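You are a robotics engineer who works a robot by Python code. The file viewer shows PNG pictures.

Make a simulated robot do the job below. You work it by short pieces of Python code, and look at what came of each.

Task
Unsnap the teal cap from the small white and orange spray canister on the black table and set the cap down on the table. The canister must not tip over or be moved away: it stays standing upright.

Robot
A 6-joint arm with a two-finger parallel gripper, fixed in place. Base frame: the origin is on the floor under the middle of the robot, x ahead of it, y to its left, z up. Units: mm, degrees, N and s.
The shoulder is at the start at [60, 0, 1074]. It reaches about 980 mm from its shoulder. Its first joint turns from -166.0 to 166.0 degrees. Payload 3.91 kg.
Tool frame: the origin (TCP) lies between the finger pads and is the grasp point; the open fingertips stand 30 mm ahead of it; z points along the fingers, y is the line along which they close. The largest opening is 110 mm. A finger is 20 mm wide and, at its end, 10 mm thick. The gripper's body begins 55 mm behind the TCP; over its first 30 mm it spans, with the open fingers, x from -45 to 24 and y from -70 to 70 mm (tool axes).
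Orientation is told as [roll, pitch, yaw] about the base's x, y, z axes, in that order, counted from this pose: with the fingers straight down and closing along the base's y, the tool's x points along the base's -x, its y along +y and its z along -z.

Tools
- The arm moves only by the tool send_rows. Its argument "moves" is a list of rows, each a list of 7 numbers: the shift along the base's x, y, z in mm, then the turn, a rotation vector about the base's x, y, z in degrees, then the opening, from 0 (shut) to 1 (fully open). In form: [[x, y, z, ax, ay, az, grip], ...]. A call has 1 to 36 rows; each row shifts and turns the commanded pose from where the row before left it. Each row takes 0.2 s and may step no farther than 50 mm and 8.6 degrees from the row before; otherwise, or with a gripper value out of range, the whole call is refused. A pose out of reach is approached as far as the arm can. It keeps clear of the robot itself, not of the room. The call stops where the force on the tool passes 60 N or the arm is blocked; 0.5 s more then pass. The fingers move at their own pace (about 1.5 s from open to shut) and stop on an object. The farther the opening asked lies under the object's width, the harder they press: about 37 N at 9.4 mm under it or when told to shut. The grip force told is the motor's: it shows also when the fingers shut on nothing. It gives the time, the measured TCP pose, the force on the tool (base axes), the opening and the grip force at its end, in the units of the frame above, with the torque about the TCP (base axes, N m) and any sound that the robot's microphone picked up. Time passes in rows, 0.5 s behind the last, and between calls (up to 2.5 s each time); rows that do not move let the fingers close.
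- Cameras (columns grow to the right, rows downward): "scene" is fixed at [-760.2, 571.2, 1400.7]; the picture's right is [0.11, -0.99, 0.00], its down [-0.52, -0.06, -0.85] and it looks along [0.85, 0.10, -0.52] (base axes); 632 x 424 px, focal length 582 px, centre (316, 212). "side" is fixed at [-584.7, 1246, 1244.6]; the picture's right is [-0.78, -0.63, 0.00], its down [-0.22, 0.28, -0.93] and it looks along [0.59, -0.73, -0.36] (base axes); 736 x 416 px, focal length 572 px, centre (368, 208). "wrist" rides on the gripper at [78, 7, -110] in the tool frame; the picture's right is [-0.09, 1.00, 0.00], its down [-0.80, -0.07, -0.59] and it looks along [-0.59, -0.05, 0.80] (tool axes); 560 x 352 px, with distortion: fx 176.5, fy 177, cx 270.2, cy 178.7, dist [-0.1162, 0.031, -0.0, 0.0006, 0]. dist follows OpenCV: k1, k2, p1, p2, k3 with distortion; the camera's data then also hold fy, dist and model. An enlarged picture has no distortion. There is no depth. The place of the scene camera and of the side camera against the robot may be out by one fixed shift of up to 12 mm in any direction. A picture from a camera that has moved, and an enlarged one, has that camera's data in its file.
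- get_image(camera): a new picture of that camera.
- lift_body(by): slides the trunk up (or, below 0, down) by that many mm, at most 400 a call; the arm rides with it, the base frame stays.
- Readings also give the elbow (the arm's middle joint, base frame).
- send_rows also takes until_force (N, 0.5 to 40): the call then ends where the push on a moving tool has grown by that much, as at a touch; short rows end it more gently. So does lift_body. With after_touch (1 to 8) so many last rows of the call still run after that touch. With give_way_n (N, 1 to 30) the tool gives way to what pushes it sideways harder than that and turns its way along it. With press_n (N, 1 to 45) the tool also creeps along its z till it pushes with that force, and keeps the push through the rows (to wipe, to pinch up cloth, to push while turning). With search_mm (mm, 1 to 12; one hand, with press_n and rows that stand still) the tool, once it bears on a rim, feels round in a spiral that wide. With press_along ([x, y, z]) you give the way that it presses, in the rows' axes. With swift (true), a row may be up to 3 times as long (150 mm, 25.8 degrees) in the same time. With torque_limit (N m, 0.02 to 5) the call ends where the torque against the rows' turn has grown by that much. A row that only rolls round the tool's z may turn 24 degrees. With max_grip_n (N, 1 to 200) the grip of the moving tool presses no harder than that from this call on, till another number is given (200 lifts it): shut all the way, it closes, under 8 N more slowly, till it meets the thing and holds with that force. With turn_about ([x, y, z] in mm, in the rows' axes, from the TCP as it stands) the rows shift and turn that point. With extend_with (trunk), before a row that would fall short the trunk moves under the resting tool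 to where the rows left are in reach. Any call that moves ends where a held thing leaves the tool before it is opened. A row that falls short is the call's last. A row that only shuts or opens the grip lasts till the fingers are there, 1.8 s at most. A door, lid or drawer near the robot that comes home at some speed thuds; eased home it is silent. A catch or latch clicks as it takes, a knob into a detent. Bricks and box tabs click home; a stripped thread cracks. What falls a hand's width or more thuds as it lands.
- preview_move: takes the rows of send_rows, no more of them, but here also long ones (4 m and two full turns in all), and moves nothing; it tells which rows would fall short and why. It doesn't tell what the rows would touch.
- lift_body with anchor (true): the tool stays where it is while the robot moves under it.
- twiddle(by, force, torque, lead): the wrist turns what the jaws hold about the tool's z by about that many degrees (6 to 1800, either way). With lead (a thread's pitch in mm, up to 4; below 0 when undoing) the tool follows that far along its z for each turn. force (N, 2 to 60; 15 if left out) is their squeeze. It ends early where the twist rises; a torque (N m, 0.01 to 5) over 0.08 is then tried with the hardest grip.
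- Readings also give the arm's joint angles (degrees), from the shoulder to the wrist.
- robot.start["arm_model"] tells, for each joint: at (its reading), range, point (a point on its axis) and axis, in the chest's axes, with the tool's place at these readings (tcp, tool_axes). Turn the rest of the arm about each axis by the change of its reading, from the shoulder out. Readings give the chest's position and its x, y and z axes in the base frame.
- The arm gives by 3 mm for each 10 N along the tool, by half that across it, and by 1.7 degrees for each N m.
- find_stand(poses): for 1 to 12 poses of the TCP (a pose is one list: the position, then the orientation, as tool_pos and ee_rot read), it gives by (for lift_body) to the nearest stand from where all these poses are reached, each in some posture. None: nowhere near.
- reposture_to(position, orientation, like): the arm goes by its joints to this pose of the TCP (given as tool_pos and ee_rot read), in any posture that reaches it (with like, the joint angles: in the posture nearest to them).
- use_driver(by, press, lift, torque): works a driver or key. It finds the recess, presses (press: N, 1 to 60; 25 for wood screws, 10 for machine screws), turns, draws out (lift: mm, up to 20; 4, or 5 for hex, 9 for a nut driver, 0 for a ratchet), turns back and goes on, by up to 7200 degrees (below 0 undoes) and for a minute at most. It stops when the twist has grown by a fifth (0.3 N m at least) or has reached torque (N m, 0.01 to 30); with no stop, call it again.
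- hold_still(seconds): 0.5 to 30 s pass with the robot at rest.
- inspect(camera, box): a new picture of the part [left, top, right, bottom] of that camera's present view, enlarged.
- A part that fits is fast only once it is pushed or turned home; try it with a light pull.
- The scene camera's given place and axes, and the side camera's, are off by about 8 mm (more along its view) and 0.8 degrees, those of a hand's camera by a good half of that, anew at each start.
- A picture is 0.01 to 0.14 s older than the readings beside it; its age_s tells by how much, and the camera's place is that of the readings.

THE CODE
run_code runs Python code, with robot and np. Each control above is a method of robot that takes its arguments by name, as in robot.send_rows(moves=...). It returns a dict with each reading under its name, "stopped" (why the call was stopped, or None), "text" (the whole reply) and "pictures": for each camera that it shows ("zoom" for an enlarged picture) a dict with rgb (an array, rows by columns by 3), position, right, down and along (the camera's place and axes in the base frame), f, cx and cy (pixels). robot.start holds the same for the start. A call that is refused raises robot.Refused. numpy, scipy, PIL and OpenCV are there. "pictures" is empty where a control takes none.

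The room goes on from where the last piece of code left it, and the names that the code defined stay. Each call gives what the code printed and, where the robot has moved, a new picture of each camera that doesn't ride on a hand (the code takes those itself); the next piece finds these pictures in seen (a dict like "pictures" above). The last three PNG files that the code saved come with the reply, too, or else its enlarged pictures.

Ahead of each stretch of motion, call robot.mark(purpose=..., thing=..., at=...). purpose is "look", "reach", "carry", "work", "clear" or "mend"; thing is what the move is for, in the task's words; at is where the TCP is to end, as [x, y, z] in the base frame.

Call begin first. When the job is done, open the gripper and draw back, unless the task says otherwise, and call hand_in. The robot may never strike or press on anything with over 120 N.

Request:
begin()

```text
The code runs in /workdir/runs/start0.
t: 0.0
tool_pos: [-356.9, 463.1, 1002.0]
ee_rot: [-0.1, 0.0, 0.0]
force: [0.2, 0.8, 0.4]
wrist_torque: [-0.01, 0.01, 0.01]
finger_gap: 109.9
grip_force: 0.1
joint angles: [-131.9, 39.6, 0.0, 80.3, 0.2, 60.2, 131.8]
elbow: [-131.7, 208.5, 1358.4]
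trunk travel left (down, up): [-499.0, 111.0]
chest position: [0.3, 0.3, 1075.2]
chest axes: [[1.0, -0.0001, 0.0002], [0.0001, 1.0, -0.0001], [-0.0002, 0.0001, 1.0]]
at 0 s; pictures: scene, side
```

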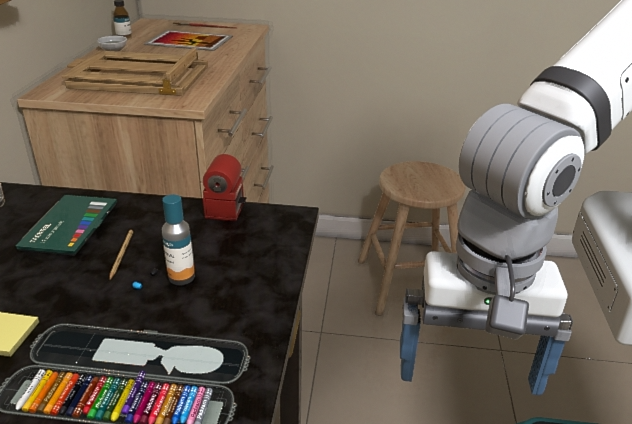

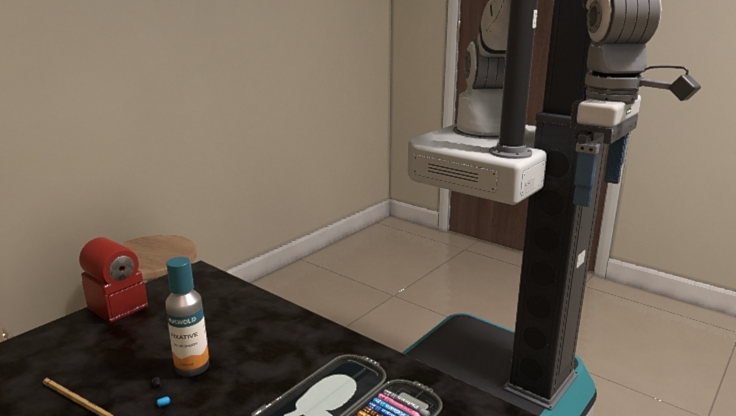

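```python
print(robot.start.keys())
print(robot.start['arm_model'])
for k,v in robot.start['pictures'].items():
    print(k,{a:b for a,b in v.items() if a!='rgb'})
from PIL import Image
r=robot.inspect(camera='scene',box=[130,185,230,295]); z1=r['pictures']['zoom']; Image.fromarray(z1['rgb']).save('z1.png'); print(r['text'], {a:b for a,b in z1.items() if a!='rgb'}, z1['rgb'].shape)
r=robot.inspect(camera='side',box=[125,250,255,385]); z2=r['pictures']['zoom']; Image.fromarray(z2['rgb']).save('z2.png'); print({a:b for a,b in z2.items() if a!='rgb'}, z2['rgb'].shape)
r=robot.get_image(camera='wrist'); w=r['pictures']['wrist']; Image.fromarray(w['rgb']).save('w.png'); print({a:b for a,b in w.items() if a!='rgb'})
```

```text
dict_keys(['stopped', 'text', 't', 'tool_pos', 'ee_rot', 'force', 'wrist_torque', 'finger_gap', 'grip_force', 'joint angles', 'elbow', 'trunk travel left (down, up)', 'chest position', 'chest axes', 'pictures', 'arm_model'])
{'at': [-131.9, 39.55, 0.0, 80.28, 0.2, 60.19, 131.81], 'range': [[-164.0, 164.0], [-84.0, 118.0], [0.0, 0.0], [2.0, 147.0], [-164.0, 164.0], [-115.0, 115.0], [-172.0, 172.0]], 'point': [[60.2, -0.1, -159.9], [60.3, -0.1, 0.1], [9.2, 56.8, 92.7], [-129.2, 211.2, 284.5], [-210.4, 301.6, 258.5], [-356.2, 464.1, 133.4], [-356.3, 463.9, 63.4]], 'axis': [[-0.0002, 0.0001, -1.0], [-0.7443, -0.6678, 0.0001], [0.0, 0.0, 0.0], [-0.7443, -0.6678, 0.0001], [-0.5794, 0.6458, -0.4972], [-0.7455, -0.6665, 0.0031], [-0.0022, -0.0022, -1.0]], 'slides': [False, False, False, False, False, False, False], 'tcp': [-356.6, 463.7, -71.6], 'tool_axes': [[-1.0, 0.0002, 0.0022], [0.0002, 1.0, -0.0022], [-0.0022, -0.0022, -1.0]]}
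scene {'position': array([-760.2,  571.2, 1400.7]), 'right': array([ 0.1139, -0.9935,  0.    ]), 'down': array([-0.521 , -0.0597, -0.8515]), 'along': array([ 0.846 ,  0.097 , -0.5244]), 'f': 582.5, 'cx': 316.0, 'cy': 212.0, 'age_s': 0.057}
wrist {'position': array([-436.2,  470.6, 1112.3]), 'right': array([ 0.089 ,  0.996 , -0.0037]), 'down': array([ 0.8021, -0.0694,  0.593 ]), 'along': array([ 0.5905, -0.0558, -0.8051]), 'f': 176.5, 'cx': 270.2, 'cy': 178.7, 'fy': 177.0, 'dist': array([-0.1162,  0.031 , -0.    ,  0.0006,  0.    ]), 'model': 'radial', 'age_s': 0.048}
side {'position': array([-584.7, 1246. , 1244.6]), 'right': array([-0.7775, -0.6289,  0.    ]), 'down': array([-0.2241,  0.277 , -0.9344]), 'along': array([ 0.5877, -0.7265, -0.3562]), 'f': 571.5, 'cx': 368.0, 'cy': 208.0, 'age_s': 0.059}
3.85 times; it has an f, cx and cy of its own {'position': array([-760.2,  571.2, 1400.7]), 'right': array([ 0.1139, -0.9935,  0.    ]), 'down': array([-0.521 , -0.0597, -0.8515]), 'along': array([ 0.846 ,  0.097 , -0.5244]), 'f': 2245.1, 'cx': 840.2, 'cy': 104.1, 'age_s': 0.057} (424, 632, 3)
{'position': array([-584.7, 1246. , 1244.6]), 'right': array([-0.7775, -0.6289,  0.    ]), 'down': array([-0.2241,  0.277 , -0.9344]), 'along': array([ 0.5877, -0.7265, -0.3562]), 'f': 1761.0, 'cx': 916.5, 'cy': -129.4, 'age_s': 0.059} (416, 736, 3)
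{'position': array([-436.2,  470.6, 1112.3]), 'right': array([ 0.089 ,  0.996 , -0.0037]), 'down': array([ 0.8021, -0.0694,  0.593 ]), 'along': array([ 0.5905, -0.0558, -0.8051]), 'f': 176.5, 'cx': 270.2, 'cy': 178.7, 'fy': 177.0, 'dist': array([-0.1162,  0.031 , -0.    ,  0.0006,  0.    ]), 'model': 'radial', 'age_s': 0.048}
at 0 s; pictures: z1.png, z2.png, w.png
```

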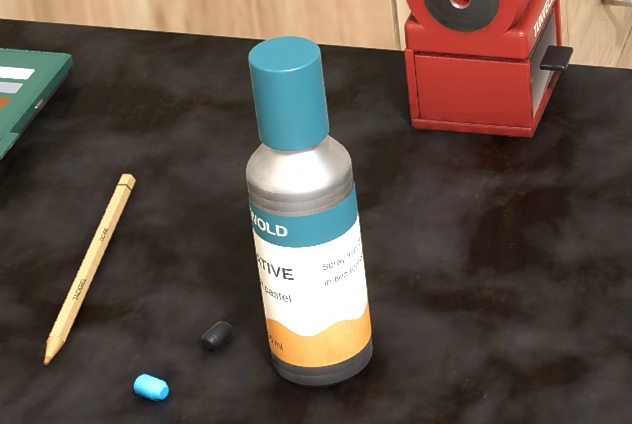

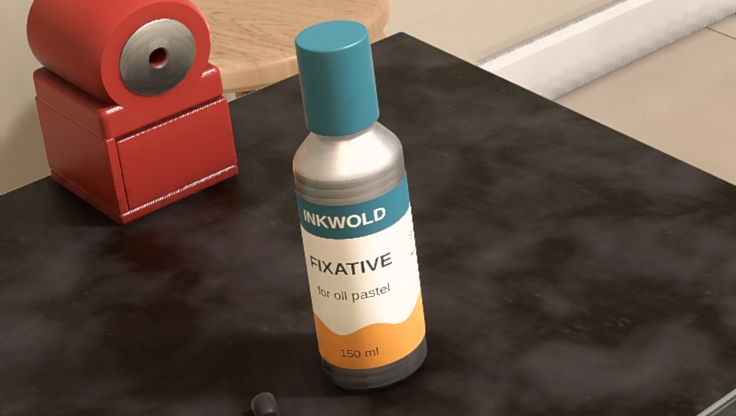

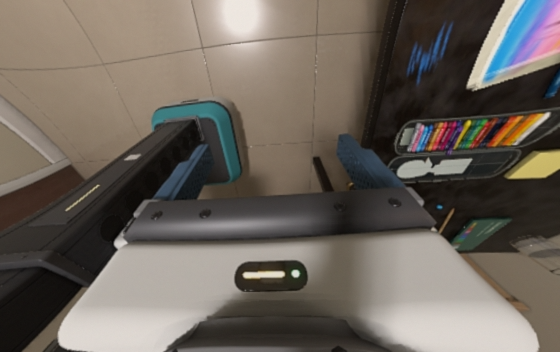

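```python
def ray(c,u,v):
    d=c['along']+c['right']*(u-c['cx'])/c['f']+c['down']*(v-c['cy'])/c['f']
    return np.array(c['position'],float), d/np.linalg.norm(d)
def tri(*rs):
    A=np.zeros((3,3));b=np.zeros(3)
    for o,d in rs:
        M=np.eye(3)-np.outer(d,d);A+=M;b+=M@o
    p=np.linalg.solve(A,b)
    return p,[float(np.linalg.norm(np.cross(p-o,d))) for o,d in rs]
def proj(c,p):
    q=np.array(p)-c['position']; z=q@c['along']
    return np.array([c['cx']+c['f']*(q@c['right'])/z, c['cy']+c['f']*(q@c['down'])/z])
def onz(c,u,v,z):
    o,d=ray(c,u,v); return o+d*(z-o[2])/d[2]
top,e=tri(ray(z1,284.5,54),ray(z2,331.5,36)); print('top',top,e)
print('capbot',tri(ray(z1,294,133),ray(z2,343,119)))
print('base',tri(ray(z1,323,356),ray(z2,374,359)))
print('blue',tri(ray(robot.start['pictures']['scene'],137,285),ray(robot.start['pictures']['side'],163,401.5)))
print('corner',tri(ray(robot.start['pictures']['scene'],319,207),ray(z2,402,32)))
print('dist',np.linalg.norm(top-z1['position']),np.linalg.norm(top-z2['position']))
r=robot.inspect(camera='scene',box=[150,190,196,245]); z3=r['pictures']['zoom']; Image.fromarray(z3['rgb']).save('z3.png')
r=robot.inspect(camera='side',box=[155,252,210,322]); z4=r['pictures']['zoom']; Image.fromarray(z4['rgb']).save('z4.png')
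r=robot.inspect(camera='scene',box=[380,270,590,410]); z5=r['pictures']['zoom']; Image.fromarray(z5['rgb']).save('z5.png')
```

```text
top [ 11.37995585 891.86047997 927.1258381 ] [2.9333269524669414, 2.9333269524669445]
capbot (array([  9.98905871, 892.39452354, 889.28177514]), [2.8107290312176447, 2.810729031217648])
base (array([  7.88121118, 893.93674719, 771.60438636]), [2.8221596426832405, 2.8221596426834257])
blue (array([-27.57683684, 960.40021487, 775.6955114 ]), [3.7902825729726413, 3.790282572972698])
corner (array([279.3812025 , 684.05824547, 766.48054817]), [2.2128590112407287, 2.2128590112404214])
dist 960.4328495522477 762.5719355445954
at 0 s; pictures: z3.png, z4.png, z5.png
```

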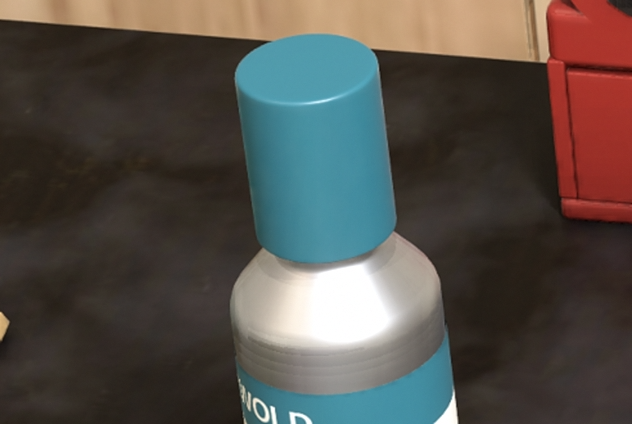

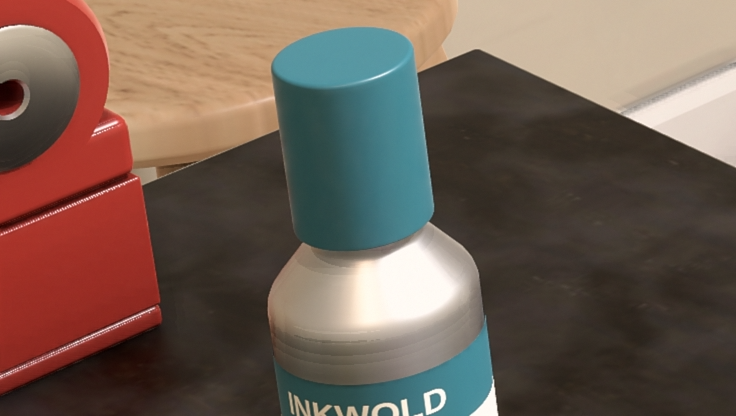

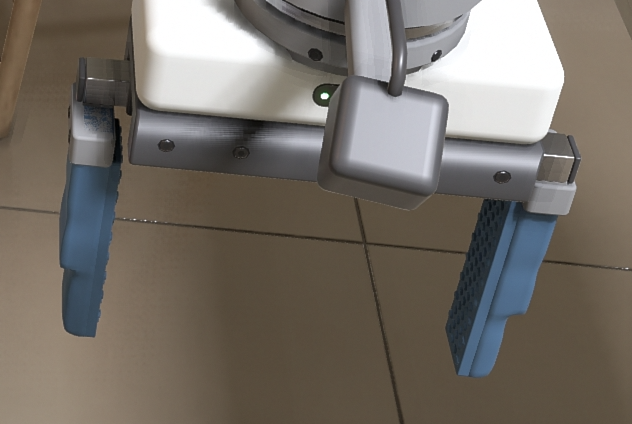

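```python
from scipy.spatial.transform import Rotation as Ro
R0=np.diag([-1.,1,-1])
def Rof(rpy): return Ro.from_euler('xyz',rpy,degrees=True).as_matrix()@R0
def rpyof(R): return Ro.from_matrix(R@R0.T).as_euler('xyz',degrees=True)
def Rtool(az,pitch):
    a,p=np.radians([az,pitch])
    z=np.array([np.cos(a)*np.cos(p),np.sin(a)*np.cos(p),-np.sin(p)])
    y=np.array([-np.sin(a),np.cos(a),0]); x=np.cross(y,z)
    return np.c_[x,y,z]
def path(p0,Ra,p1,Rb,g0,g1,n,ease=True):
    s=np.linspace(0,1,n+1)
    if ease: s=0.5*s+0.5*(3*s**2-2*s**3)
    rv=Ro.from_matrix(Rb@Ra.T).as_rotvec(degrees=True)
    return [[*map(float,(np.array(p1)-p0)*(s[i+1]-s[i])),*map(float,rv*(s[i+1]-s[i])),float(g0+(g1-g0)*s[i+1])] for i in range(n)]
Rg=Rtool(93,45); print(Rg,rpyof(Rg))
cap=np.array([10,892.5,927.])
grasp=cap-[0,0,14]-12*Rg[:,2]
pre=grasp-85*Rg[:,2]
print(grasp,pre)
p0=np.array(robot.start['tool_pos']); Ra=Rof(robot.start['ee_rot'])
rows=path(p0,Ra,pre,Rg,1,0.6,17)
print(np.abs(rows).max(0), max(np.linalg.norm(r[3:6]) for r in rows))
print(robot.preview_move(moves=rows+[[*(grasp-pre),0,0,0,.6],[0,0,50,0,0,0,.6],[20,-100,0,0,0,0,.6],[0,0,-168,0,0,0,.6]])['text'])
S=robot.start['pictures']['scene']; D=robot.start['pictures']['side']
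for uv in [(319,207),(275,423),(205,217),(240,221),(245,345),(235,385),(153,272),(137,286)]: print(uv,onz(S,*uv,770).round())
# fingertips check
for sgn in (1,-1):
    t=p0+Ra@np.array([0,sgn*60,30]); print(t,proj(z5,t),proj(D,t))
r=robot.inspect(camera='side',box=[550,110,660,215]); z6=r['pictures']['zoom']; Image.fromarray(z6['rgb']).save('z6.png')
for sgn in (1,-1):
  for x in (-10,10):
    for y in (55,65):
      t=p0+Ra@np.array([x,sgn*y,30]); print(t.round(),proj(z5,t).round(),proj(z6,t).round())
```

```text
[[ 0.03700711 -0.99862953 -0.03700711]
 [-0.70613772 -0.05233596  0.70613772]
 [-0.70710678  0.         -0.70710678]] [  0. -45.  93.]
[ 10.44408531 884.02634741 921.48528137] [ 13.58968963 824.00464156 981.58935778]
[27.22303642 26.51874122  1.49974391  2.67552141  2.52828349  6.44860321
  0.98624059] 7.425302390214379
would fall short: row 21 (row 21: the arm can't take that pose from this posture; short by 83.0 mm and 0.0 degrees; another posture of the arm reaches the last pose; with extend_with the robot looks for a place from which the rows are in reach)
(319, 207) [278. 684. 770.]
(275, 423) [-269.  681.  770.]
(205, 217) [212. 910. 770.]
(240, 221) [206. 836. 770.]
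(245, 345) [-134.  751.  770.]
(235, 385) [-212.  748.  770.]
(153, 272) [ 23. 951. 770.]
(137, 286) [-18. 965. 770.]
[-356.9         523.04754876  971.89532599] [100.208732   319.78038486] [577.74810411 210.65061347]
[-356.9         403.04773153  972.10476539] [486.68400648 352.59767342] [607.2256156  187.71890654]
[-347.  518.  972.] [115. 298.] [236. 388.]
[-347.  528.  972.] [ 84. 295.] [225. 396.]
[-367.  518.  972.] [117. 345.] [295. 401.]
[-367.  528.  972.] [ 85. 342.] [285. 410.]
[-347.  408.  972.] [464. 327.] [345. 306.]
[-347.  398.  972.] [496. 330.] [354. 299.]
[-367.  408.  972.] [477. 376.] [400. 317.]
[-367.  398.  972.] [510. 379.] [409. 310.]
at 0 s; pictures: scene, side, z6.png
```

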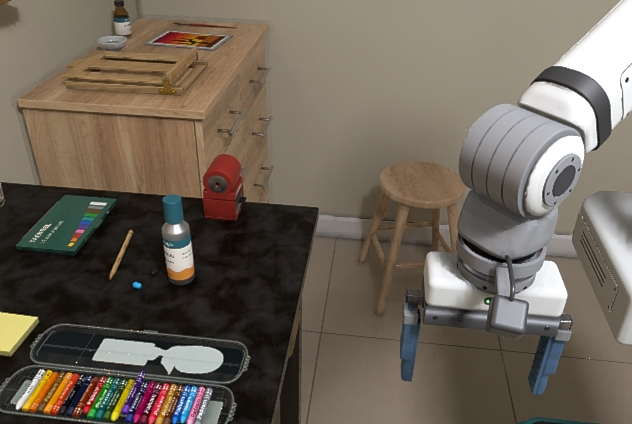

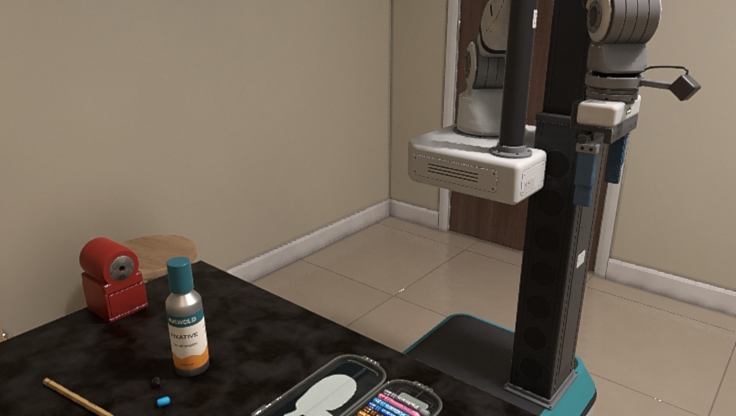

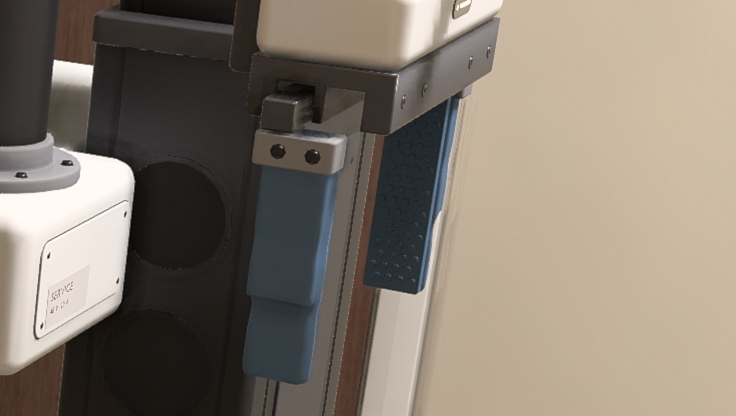

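```python
am=robot.start['arm_model']
from scipy.optimize import least_squares
def fk(q,ch=1075.2):
    R=np.eye(3);t=np.zeros(3)
    for i in range(7):
        ax=np.array(am['axis'][i]);
        if np.linalg.norm(ax)<.5: continue
        Ri=Ro.from_rotvec(ax/np.linalg.norm(ax)*np.radians(q[i]-am['at'][i])).as_matrix(); pt=np.array(am['point'][i])
        t=t+R@(pt-Ri@pt); R=R@Ri
    return R@am['tcp']+t+[0,0,ch], R@np.array(am['tool_axes']).T
def ik(p,R,q0,ch=1075.2):
    def f(q):
        a,b=fk(q,ch); return np.r_[a-p,200*Ro.from_matrix(b@R.T).as_rotvec(),0.001*(q-q0)]
    s=least_squares(f,q0); return s.x,np.linalg.norm(s.fun[:6])
for az,pit in [(93,45),(93,50),(110,45),(75,45)]:
  for ch in (1075,975):
    R=Rtool(az,pit); q=np.array([-93,60,0,40,0,20,0.]); g=cap-[0,0,14]-12*R[:,2]
    print(az,pit,ch)
    for p in [g-85*R[:,2],g,g+[0,0,45],g+[60,-40,0],g+[80,-40,-60],g+[80,-40,-119]]:
        q,e=ik(p,R,q,ch); print('  ',p.round(),q.round(),round(e,1))
```

```text
93 45 1075
   [ 14. 824. 982.] [-93.  53.   0.  67.  -1.  14.   1.] 0.0
   [ 10. 884. 921.] [-93.  69.   0.  45.  -1.  21.   1.] 0.0
   [ 10. 884. 966.] [-93.  66.   0.  44.  -0.  25.   1.] 0.0
   [ 70. 844. 921.] [-89.  61.  -0.  62.  15.  13. -17.] 0.0
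   [ 90. 844. 861.] [-87.  67.  -0.  60.  28.   9. -32.] 0.0
   [ 90. 844. 802.] [-87.  73.  -0.  57.  41.   7. -45.] 0.0
93 45 975
   [ 14. 824. 982.] [-93.  47.  -0.  63.  -1.  25.   1.] 0.0
   [ 10. 884. 921.] [-93.  63.  -0.  42.  -0.  30.   1.] 0.0
   [ 10. 884. 966.] [-93.  61.   0.  38.  -0.  36.   0.] 0.0
   [ 70. 844. 921.] [-89.  54.   0.  60.   9.  22. -11.] 0.0
   [ 90. 844. 861.] [-87.  58.  -0.  61.  15.  16. -19.] 0.0
   [ 90. 844. 802.] [-87.  63.  -0.  61.  22.  12. -25.] 0.0
93 50 1075
   [ 13. 830. 987.] [-93.  55.  -0.  61.  -0.  24.   1.] 0.0
   [ 10. 885. 922.] [-93.  72.  -0.  37.  -0.  31.   0.] 0.0
   [ 10. 885. 967.] [-93.  69.   0.  36.  -0.  35.   0.] 0.0
   [ 70. 845. 922.] [-89.  62.  -0.  57.   8.  21. -11.] 0.0
   [ 90. 845. 862.] [-87.  68.  -0.  56.  13.  17. -17.] 0.0
   [ 90. 845. 803.] [-87.  74.  -0.  53.  16.  14. -20.] 0.0
93 50 975
   [ 13. 830. 987.] [-93.  50.   0.  54.  -0.  35.   0.] 0.0
   [ 10. 885. 922.] [-93.  67.   0.  31.  -0.  42.   0.] 0.0
   [ 10. 885. 967.] [-93.  67.   0.  24.  -0.  49.   0.] 0.0
   [ 70. 845. 922.] [-89.  56.   0.  54.   6.  31.  -8.] 0.0
   [ 90. 845. 862.] [-87.  60.   0.  56.   9.  25. -13.] 0.0
   [ 90. 845. 803.] [-87.  64.   0.  56.  11.  20. -15.] 0.0
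110 45 1075
   [ 33. 828. 982.] [-88.  55.   0.  64.  41.  24. -54.] 0.0
   [ 13. 885. 921.] [-90.  71.   0.  41.  31.  29. -42.] 0.0
   [ 13. 885. 966.] [-90.  68.   0.  40.  28.  32. -39.] 0.0
   [ 73. 845. 921.] [-85.  63.   0.  58.  47.  24. -62.] 0.0
   [ 93. 845. 861.] [-83.  69.   0.  56.  54.  23. -72.] 0.0
   [ 93. 845. 802.] [-83.  75.   0.  52.  61.  21. -78.] 0.0
110 45 975
   [ 33. 828. 982.] [-88.  50.   0.  59.  29.  32. -41.] 0.0
   [ 13. 885. 921.] [-90.  65.   0.  37.  24.  37. -34.] 0.0
   [ 13. 885. 966.] [-90.  64.  -0.  32.  21.  42. -31.] 0.0
   [ 73. 845. 921.] [-85.  56.  -0.  55.  35.  31. -49.] 0.0
   [ 93. 845. 861.] [-83.  60.  -0.  57.  43.  28. -59.] 0.0
   [ 93. 845. 802.] [-83.  65.  -0.  57.  50.  25. -66.] 0.0
75 45 1075
   [ -8. 826. 982.] [-99.  56.  -0.  63. -42.  25.  57.] 0.0
   [  8. 884. 921.] [-97.  72.  -0.  40. -32.  30.  44.] 0.0
   [  8. 884. 966.] [-97.  68.  -0.  39. -29.  33.  41.] 0.0
   [ 68. 844. 921.] [-92.  62.  -0.  60. -41.  19.  52.] 0.0
   [ 88. 844. 861.] [-91.  67.  -0.  59. -49.  15.  59.] 0.0
   [ 88. 844. 802.] [-91.  73.  -0.  56. -59.  13.  70.] 0.0
75 45 975
   [ -8. 826. 982.] [-99.  50.   0.  58. -31.  34.  44.] 0.0
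   [  8. 884. 921.] [-97.  66.   0.  36. -25.  38.  36.] 0.0
   [  8. 884. 966.] [-97.  65.  -0.  31. -23.  44.  33.] 0.0
   [ 68. 844. 921.] [-92.  55.   0.  58. -28.  26.  38.] 0.0
   [ 88. 844. 861.] [-91.  59.   0.  60. -33.  21.  43.] 0.0
   [ 88. 844. 802.] [-91.  64.   0.  60. -42.  17.  52.] 0.0
at 0 s; pictures: none, as the robot has not moved
```

```python
Rg=Rtool(93,48)
grasp=cap-[0,0,14]-12*Rg[:,2]
pre=grasp-70*Rg[:,2]
rows=path(p0,Ra,pre,Rg,1,0.6,17)
pv=robot.preview_move(moves=rows+[[*(grasp-pre),0,0,0,.6],[0,0,45,0,0,0,.6],[75,-45,0,0,0,0,.6],[0,0,-166,0,0,0,.6]])['text']; print(pv)
robot.mark(purpose='reach',thing='teal cap',at=[float(v) for v in grasp])
r=robot.send_rows(moves=rows); print(r['text'])
w1=robot.get_image(camera='wrist')['pictures']['wrist']; Image.fromarray(w1['rgb']).resize((1120,704),Image.LANCZOS).save('w.png')
```

```text
every row is in reach
t: 4.0
tool_pos: [13.4, 838.0, 974.7]
ee_rot: [0.3, -41.9, 92.8]
force: [-0.5, -0.8, 0.7]
wrist_torque: [0.01, 0.02, -0.02]
finger_gap: 65.9
grip_force: 0.0
joint angles: [-93.2, 56.7, 0.0, 60.2, -0.2, 21.2, 0.5]
elbow: [38.4, 355.0, 1262.9]
joints allow a turn about the tool's z of: [170.0, -170.0]
trunk travel left (down, up): [-499.0, 111.0]
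chest position: [0.3, 0.1, 1075.2]
chest axes: [[1.0, -0.0001, 0.0003], [0.0001, 1.0, 0.0002], [-0.0003, -0.0002, 1.0]]
at 4 s; pictures: scene, side, w.png
```

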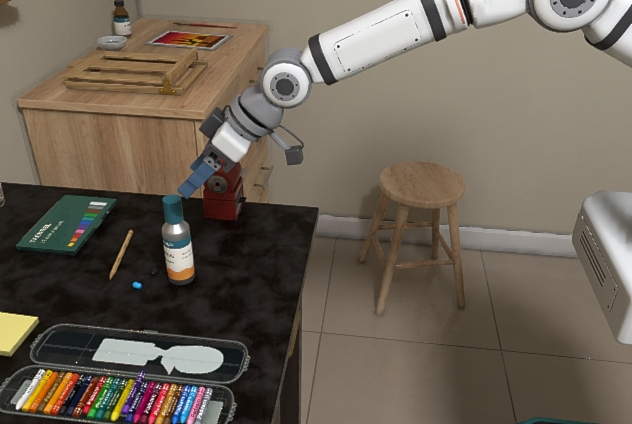

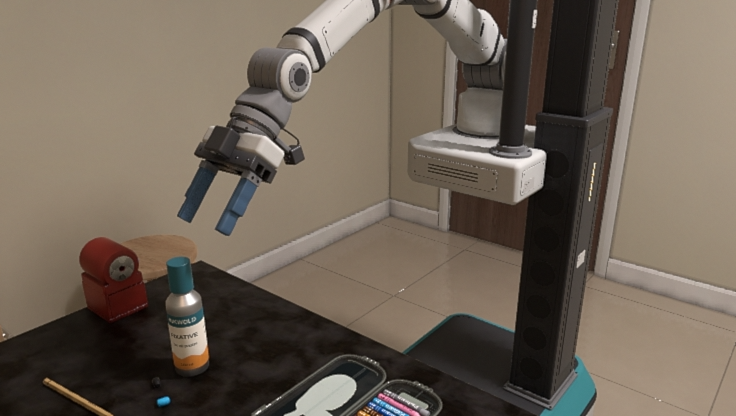

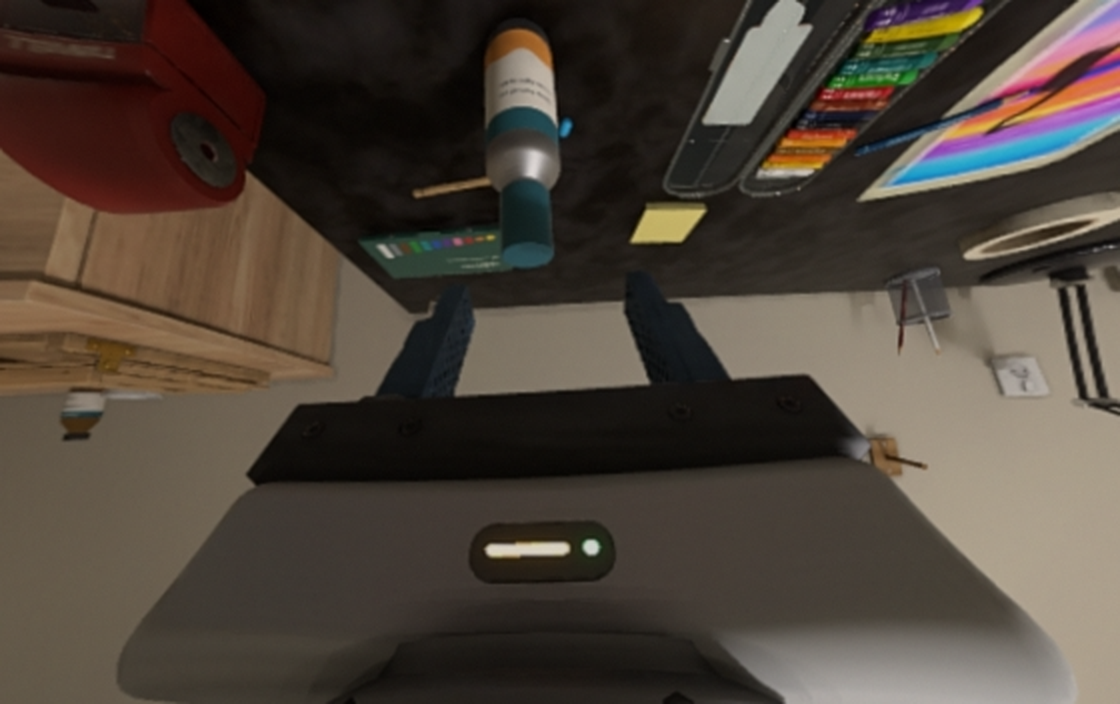

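```python
cur=r
pc=np.array(cur['tool_pos']); Rc=Rof(cur['ee_rot'])
a1=robot.inspect(camera='scene',box=[150,150,240,230])['pictures']['zoom']
a2=robot.inspect(camera='side',box=[150,185,260,300])['pictures']['zoom']
a3=robot.inspect(camera='wrist',box=[210,70,340,170])['pictures']['zoom']
from PIL import ImageDraw
def overlay(c,pts,name,k=2):
    im=Image.fromarray(c['rgb']).resize((c['rgb'].shape[1]*k,c['rgb'].shape[0]*k),Image.LANCZOS); d=ImageDraw.Draw(im)
    for p in pts:
        u,v=proj(c,p)*k; d.ellipse([u-2,v-2,u+2,v+2],fill='red')
    im.save(name)
def tips(pc,Rc,gap): return [pc+Rc@np.array([x,s*(gap/2+y),30]) for s in(1,-1) for x in(-10,10) for y in (0,10)]
def ring(c,rad,n=16): return [np.array(c)+rad*np.array([np.cos(t),np.sin(t),0]) for t in np.linspace(0,2*np.pi,n,endpoint=False)]
pts=tips(pc,Rc,65.9)+ring(cap,15.4)+ring(cap-[0,0,38],15.4)
for c,n in((a1,'a1'),(a2,'a2'),(a3,'a3')):
    overlay(c,pts,n+'.png'); print({a:b for a,b in c.items() if a!='rgb'})
```

```text
{'position': array([-760.2,  571.2, 1400.7]), 'right': array([ 0.1139, -0.9935,  0.    ]), 'down': array([-0.521 , -0.0597, -0.8515]), 'along': array([ 0.846 ,  0.097 , -0.5244]), 'f': 3087.1, 'cx': 957.3, 'cy': 328.6, 'age_s': 0.089}
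{'position': array([-584.7, 1246. , 1244.6]), 'right': array([-0.7775, -0.6289,  0.    ]), 'down': array([-0.2241,  0.277 , -0.9344]), 'along': array([ 0.5877, -0.7265, -0.3562]), 'f': 2067.2, 'cx': 957.6, 'cy': 83.2, 'age_s': 0.091}
{'position': array([  12.4,  704.6, 1004.4]), 'right': array([-0.998 ,  0.0143,  0.0608]), 'down': array([0.0625, 0.2043, 0.977 ]), 'along': array([ 0.0015,  0.9788, -0.2048]), 'f': 580.7, 'cx': 263.0, 'cy': 378.6, 'age_s': 0.046}
at 4 s; pictures: a1.png, a2.png, a3.png
```

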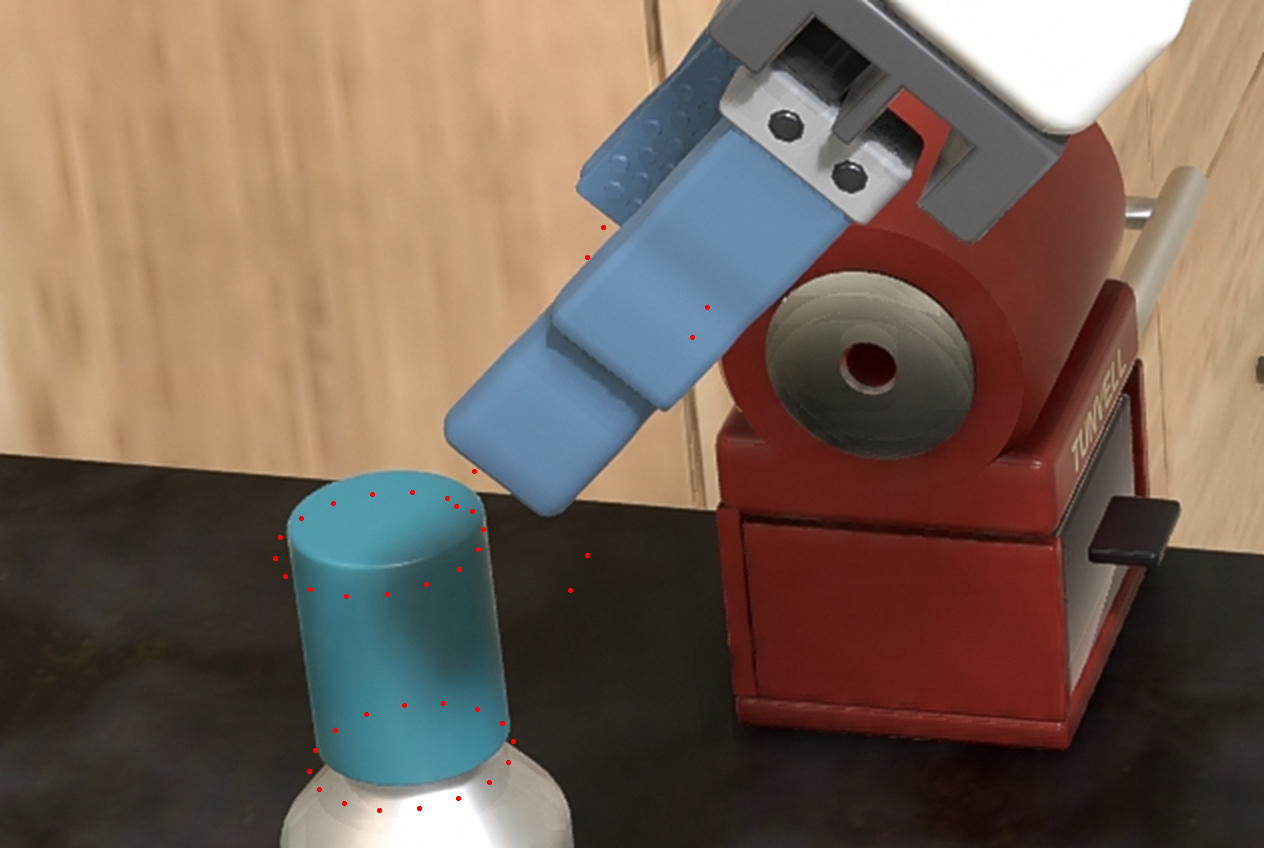

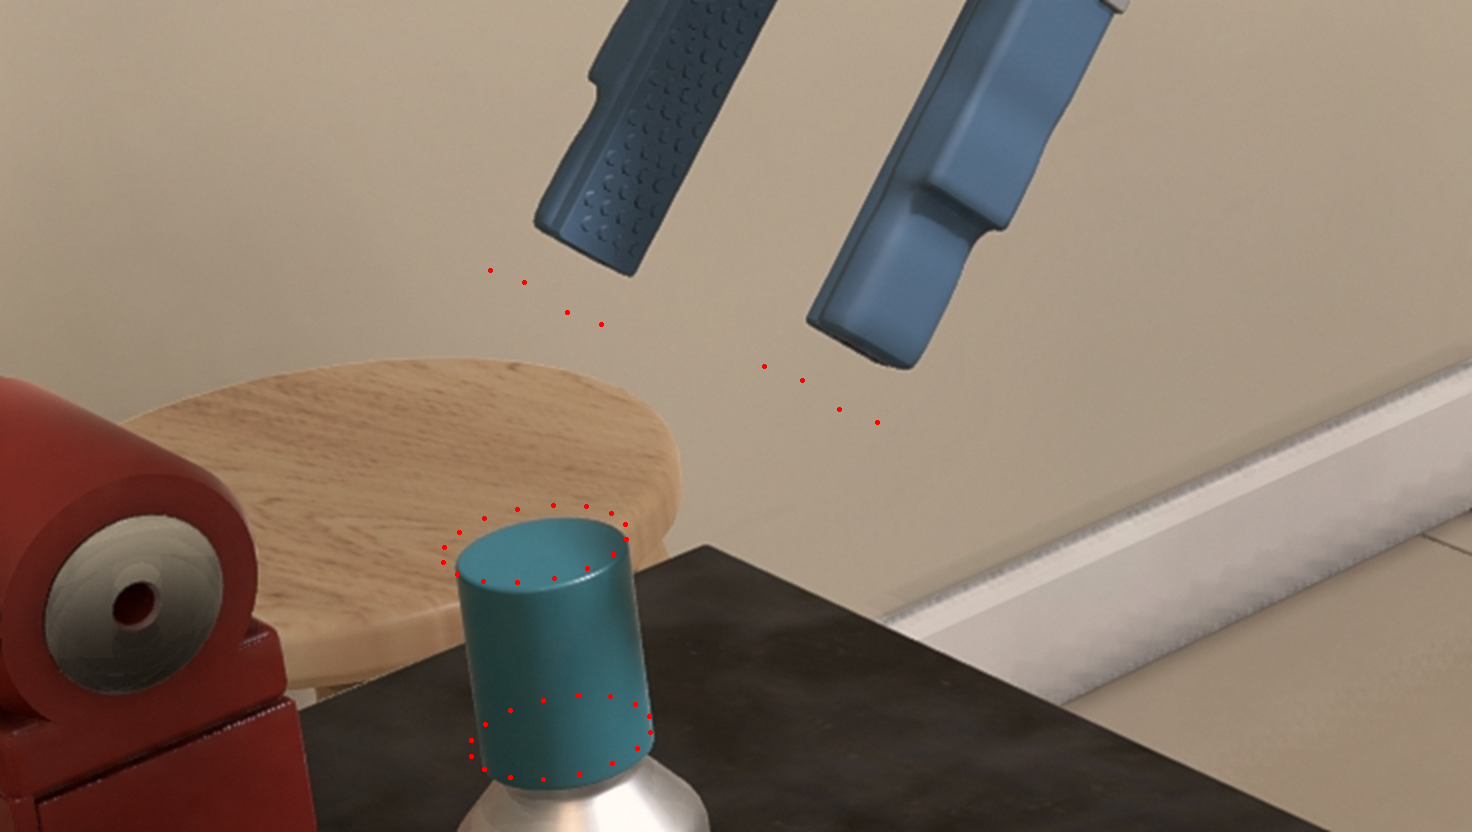

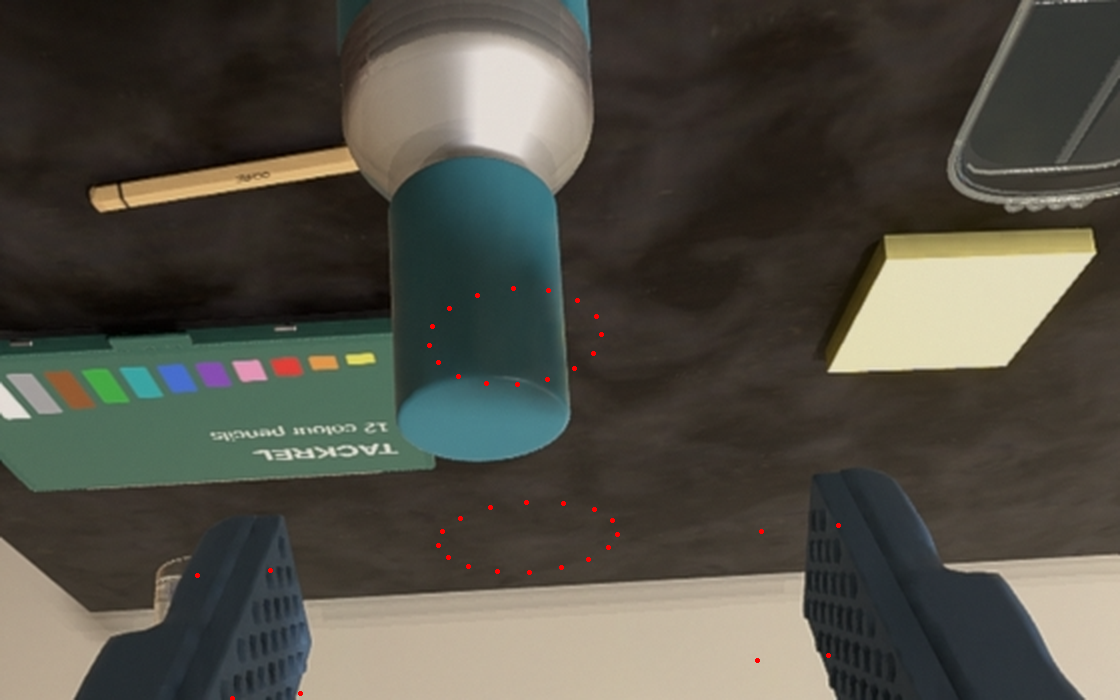

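```python
c1,e=tri(ray(a1,400/2,590/2),ray(a2,505/2,601/2)); print(c1,e)
# wrist: shift camera so that the fingertip corners fit
g=65.9/2
P=[pc+Rc@np.array([10,-g,30]),pc+Rc@np.array([10,g,30]),pc+Rc@np.array([-10,-g,30]),pc+Rc@np.array([-10,g,30])]
U=np.array([[281,516],[812,473],[311,640],[804,605]])/2
print([proj(a3,p)*2 for p in P])
def adj(c,x):
    c=dict(c); Q=Ro.from_rotvec(x[3:6],degrees=True).as_matrix(); c['position']=c['position']+x[:3]
    for k in('right','down','along'): c[k]=Q@c[k]
    return c
def f(x):
    c=adj(a3,x); return np.r_[np.concatenate([proj(c,p)-u for p,u in zip(P[:2],U[:2])])/1.0,x[:3]/5,x[3:]/0.5]
x=least_squares(f,np.zeros(6)).x; print(x); a3c=adj(a3,x); print([proj(a3c,p)*2 for p in P])
c2,e=tri(ray(a1,400/2,590/2),ray(a2,505/2,601/2),ray(a3c,483/2,417/2)); print(c2,e)
c3,e=tri(ray(a1,400/2,590/2),ray(a3c,483/2,417/2)); print(c3,e)
for c,wd in((a1,198),(a2,174),(a3c,172)): print('diam',wd/2/c['f']*((c2-c['position'])@c['along']))
print('in tool',Rc.T@(c2-pc))
# table height with the same corrections
b1=proj(a1,[8,894,771.6]); 
print('cap bottom',tri(ray(a1,(412+15)/2,(730+71)/2),ray(a2,(568-37)/2,(750+47)/2)))
```

```text
[ 19.35278733 894.23228119 913.41078008] [0.1839128639585357, 0.18391286395846043]
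[array([270.00305997, 570.10010624]), array([761.96189361, 531.15429697]), array([300.02471778, 693.80526496]), array([757.38273902, 660.29490132])]
[ 3.88028711 11.50328015  2.01020473  0.17023534 -0.06114771 -0.08842061]
[array([281.39557568, 516.05587934]), array([811.54435326, 473.03401404]), array([312.75115681, 652.14137204]), array([802.79781671, 615.6531542 ])]
[ 20.44653417 893.94076979 912.4586612 ] [0.7381009095883825, 0.6167708281427121, 0.7774514137261991]
[ 20.74479562 894.67744378 911.76292149] [0.5363500008024775, 0.5363500008028034]
diam 30.39386203350325
diam 30.71111757789511
diam 28.60574532586595
in tool [  0.23534887 -10.20742112  83.35922738]
cap bottom (array([ 18.75451869, 894.78662356, 874.90051108]), [0.08735811254117705, 0.08735811254127968])
at 4 s; pictures: none, as the robot has not moved
```

```python
cap=np.array([20.3,894.1,912.7])
grasp=cap-[0,0,15]-12*Rg[:,2]
cmd=pre.copy()
robot.mark(purpose='reach',thing='teal cap',at=[float(v) for v in grasp])
rows=path(cmd,Rg,grasp,Rg,0.6,0.42,7)
r=robot.send_rows(moves=rows); print(r['text']); cmd=grasp.copy(); print(cmd)
def shots(boxes=None):
    a1=robot.inspect(camera='scene',box=[130,160,240,295])['pictures']['zoom']
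    a2=robot.inspect(camera='side',box=[130,215,260,385])['pictures']['zoom']
    a3=robot.inspect(camera='wrist',box=[200,40,350,200])['pictures']['zoom']
    for c,n in((a1,'a1'),(a2,'a2'),(a3,'a3')): overlay(c,[],n+'.png')
    return a1,a2,a3
s0=shots()
```

```text
t: 6.4
tool_pos: [19.4, 887.6, 907.0]
ee_rot: [0.2, -42.0, 92.7]
force: [-0.1, 0.2, -0.4]
wrist_torque: [0.02, -0.02, 0.01]
finger_gap: 51.1
grip_force: 0.2
joint angles: [-92.4, 72.3, 0.0, 39.2, 1.1, 26.4, -1.2]
elbow: [43.2, 392.2, 1159.7]
joints allow a turn about the tool's z of: [170.0, -170.0]
trunk travel left (down, up): [-499.0, 111.0]
chest position: [0.5, 0.4, 1075.2]
chest axes: [[1.0, -0.0001, 0.0001], [0.0001, 1.0, -0.0001], [-0.0001, 0.0001, 1.0]]
[ 20.72023508 886.08143697 906.61773791]
at 6 s; pictures: scene, side, a1.png, a2.png, a3.png
```

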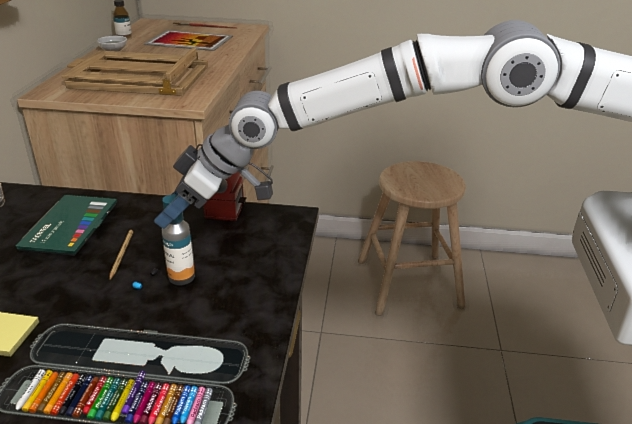

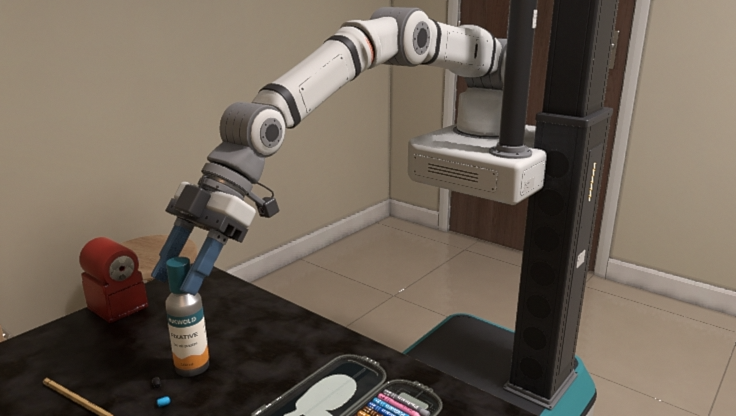

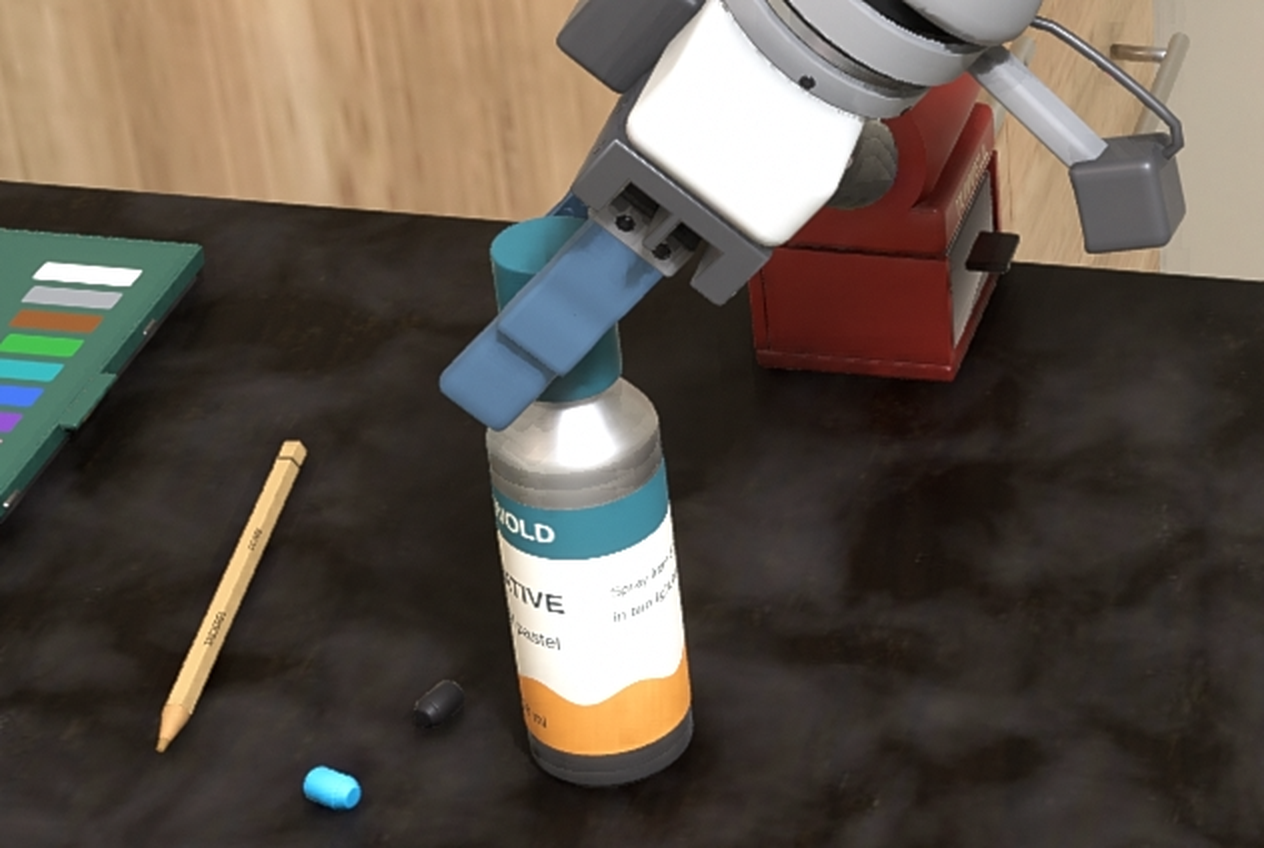

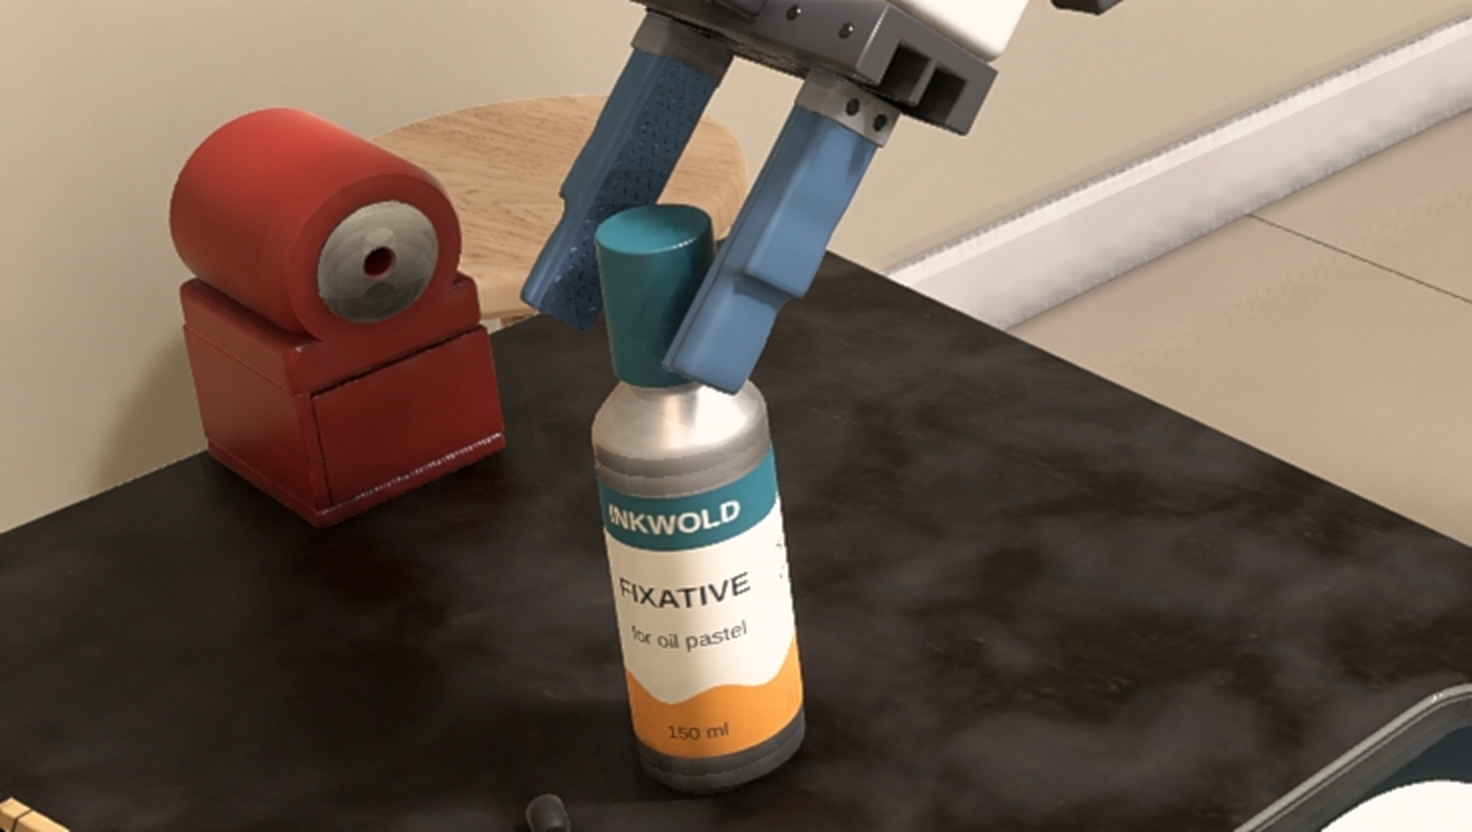

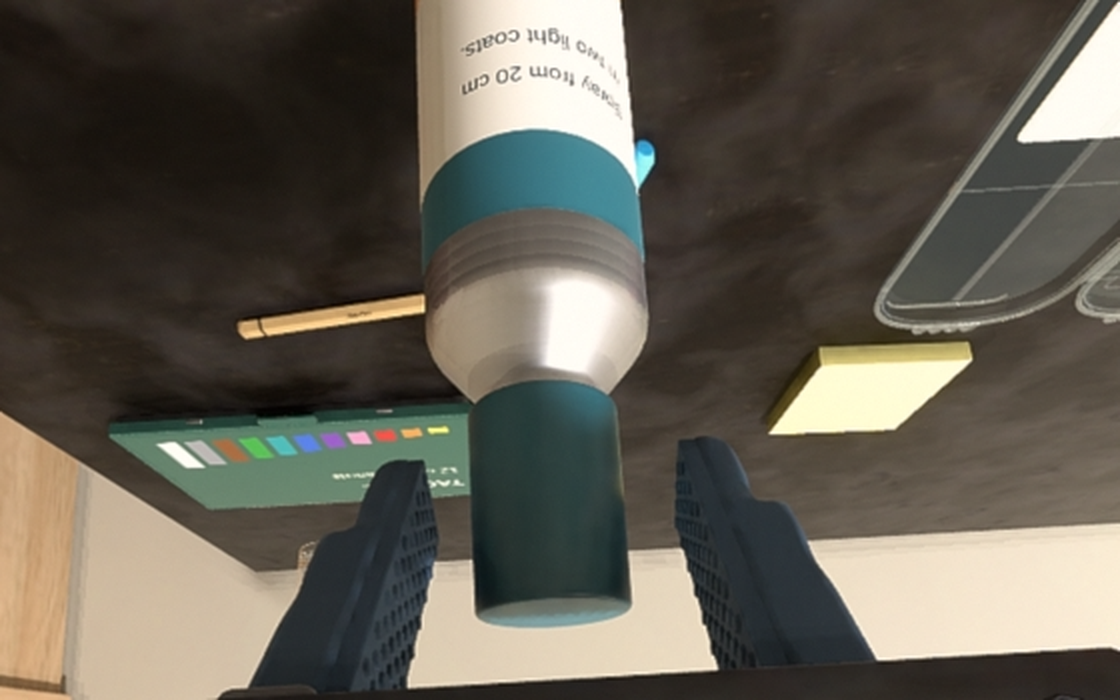

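```python
robot.mark(purpose='reach',thing='teal cap',at=[float(v) for v in cmd+[1,0,0]])
r=robot.send_rows(moves=[[1,0,0,0,0,0,.36],[0,0,0,0,0,0,0],[0,0,0,0,0,0,0],[0,0,0,0,0,0,0]],max_grip_n=25); cmd=cmd+[1,0,0]; print(r['text'])
s1=shots()
```

```text
t: 8.1
tool_pos: [21.6, 886.1, 906.0]
ee_rot: [0.1, -42.0, 92.8]
force: [0.0, 0.1, 0.5]
mean force: [0.02, -0.43, 0.66]
wrist_torque: [0.0, 0.02, 0.01]
finger_gap: 29.0
grip_force: 21.6
joint angles: [-92.4, 72.2, 0.0, 39.4, 1.1, 26.3, -1.3]
elbow: [43.0, 391.4, 1160.5]
joints allow a turn about the tool's z of: [170.0, -170.0]
trunk travel left (down, up): [-499.0, 111.0]
chest position: [0.5, 0.3, 1075.2]
chest axes: [[1.0, -0.0001, 0.0001], [0.0001, 1.0, 0.0], [-0.0001, 0.0, 1.0]]
at 8 s; pictures: scene, side, a1.png, a2.png, a3.png
```

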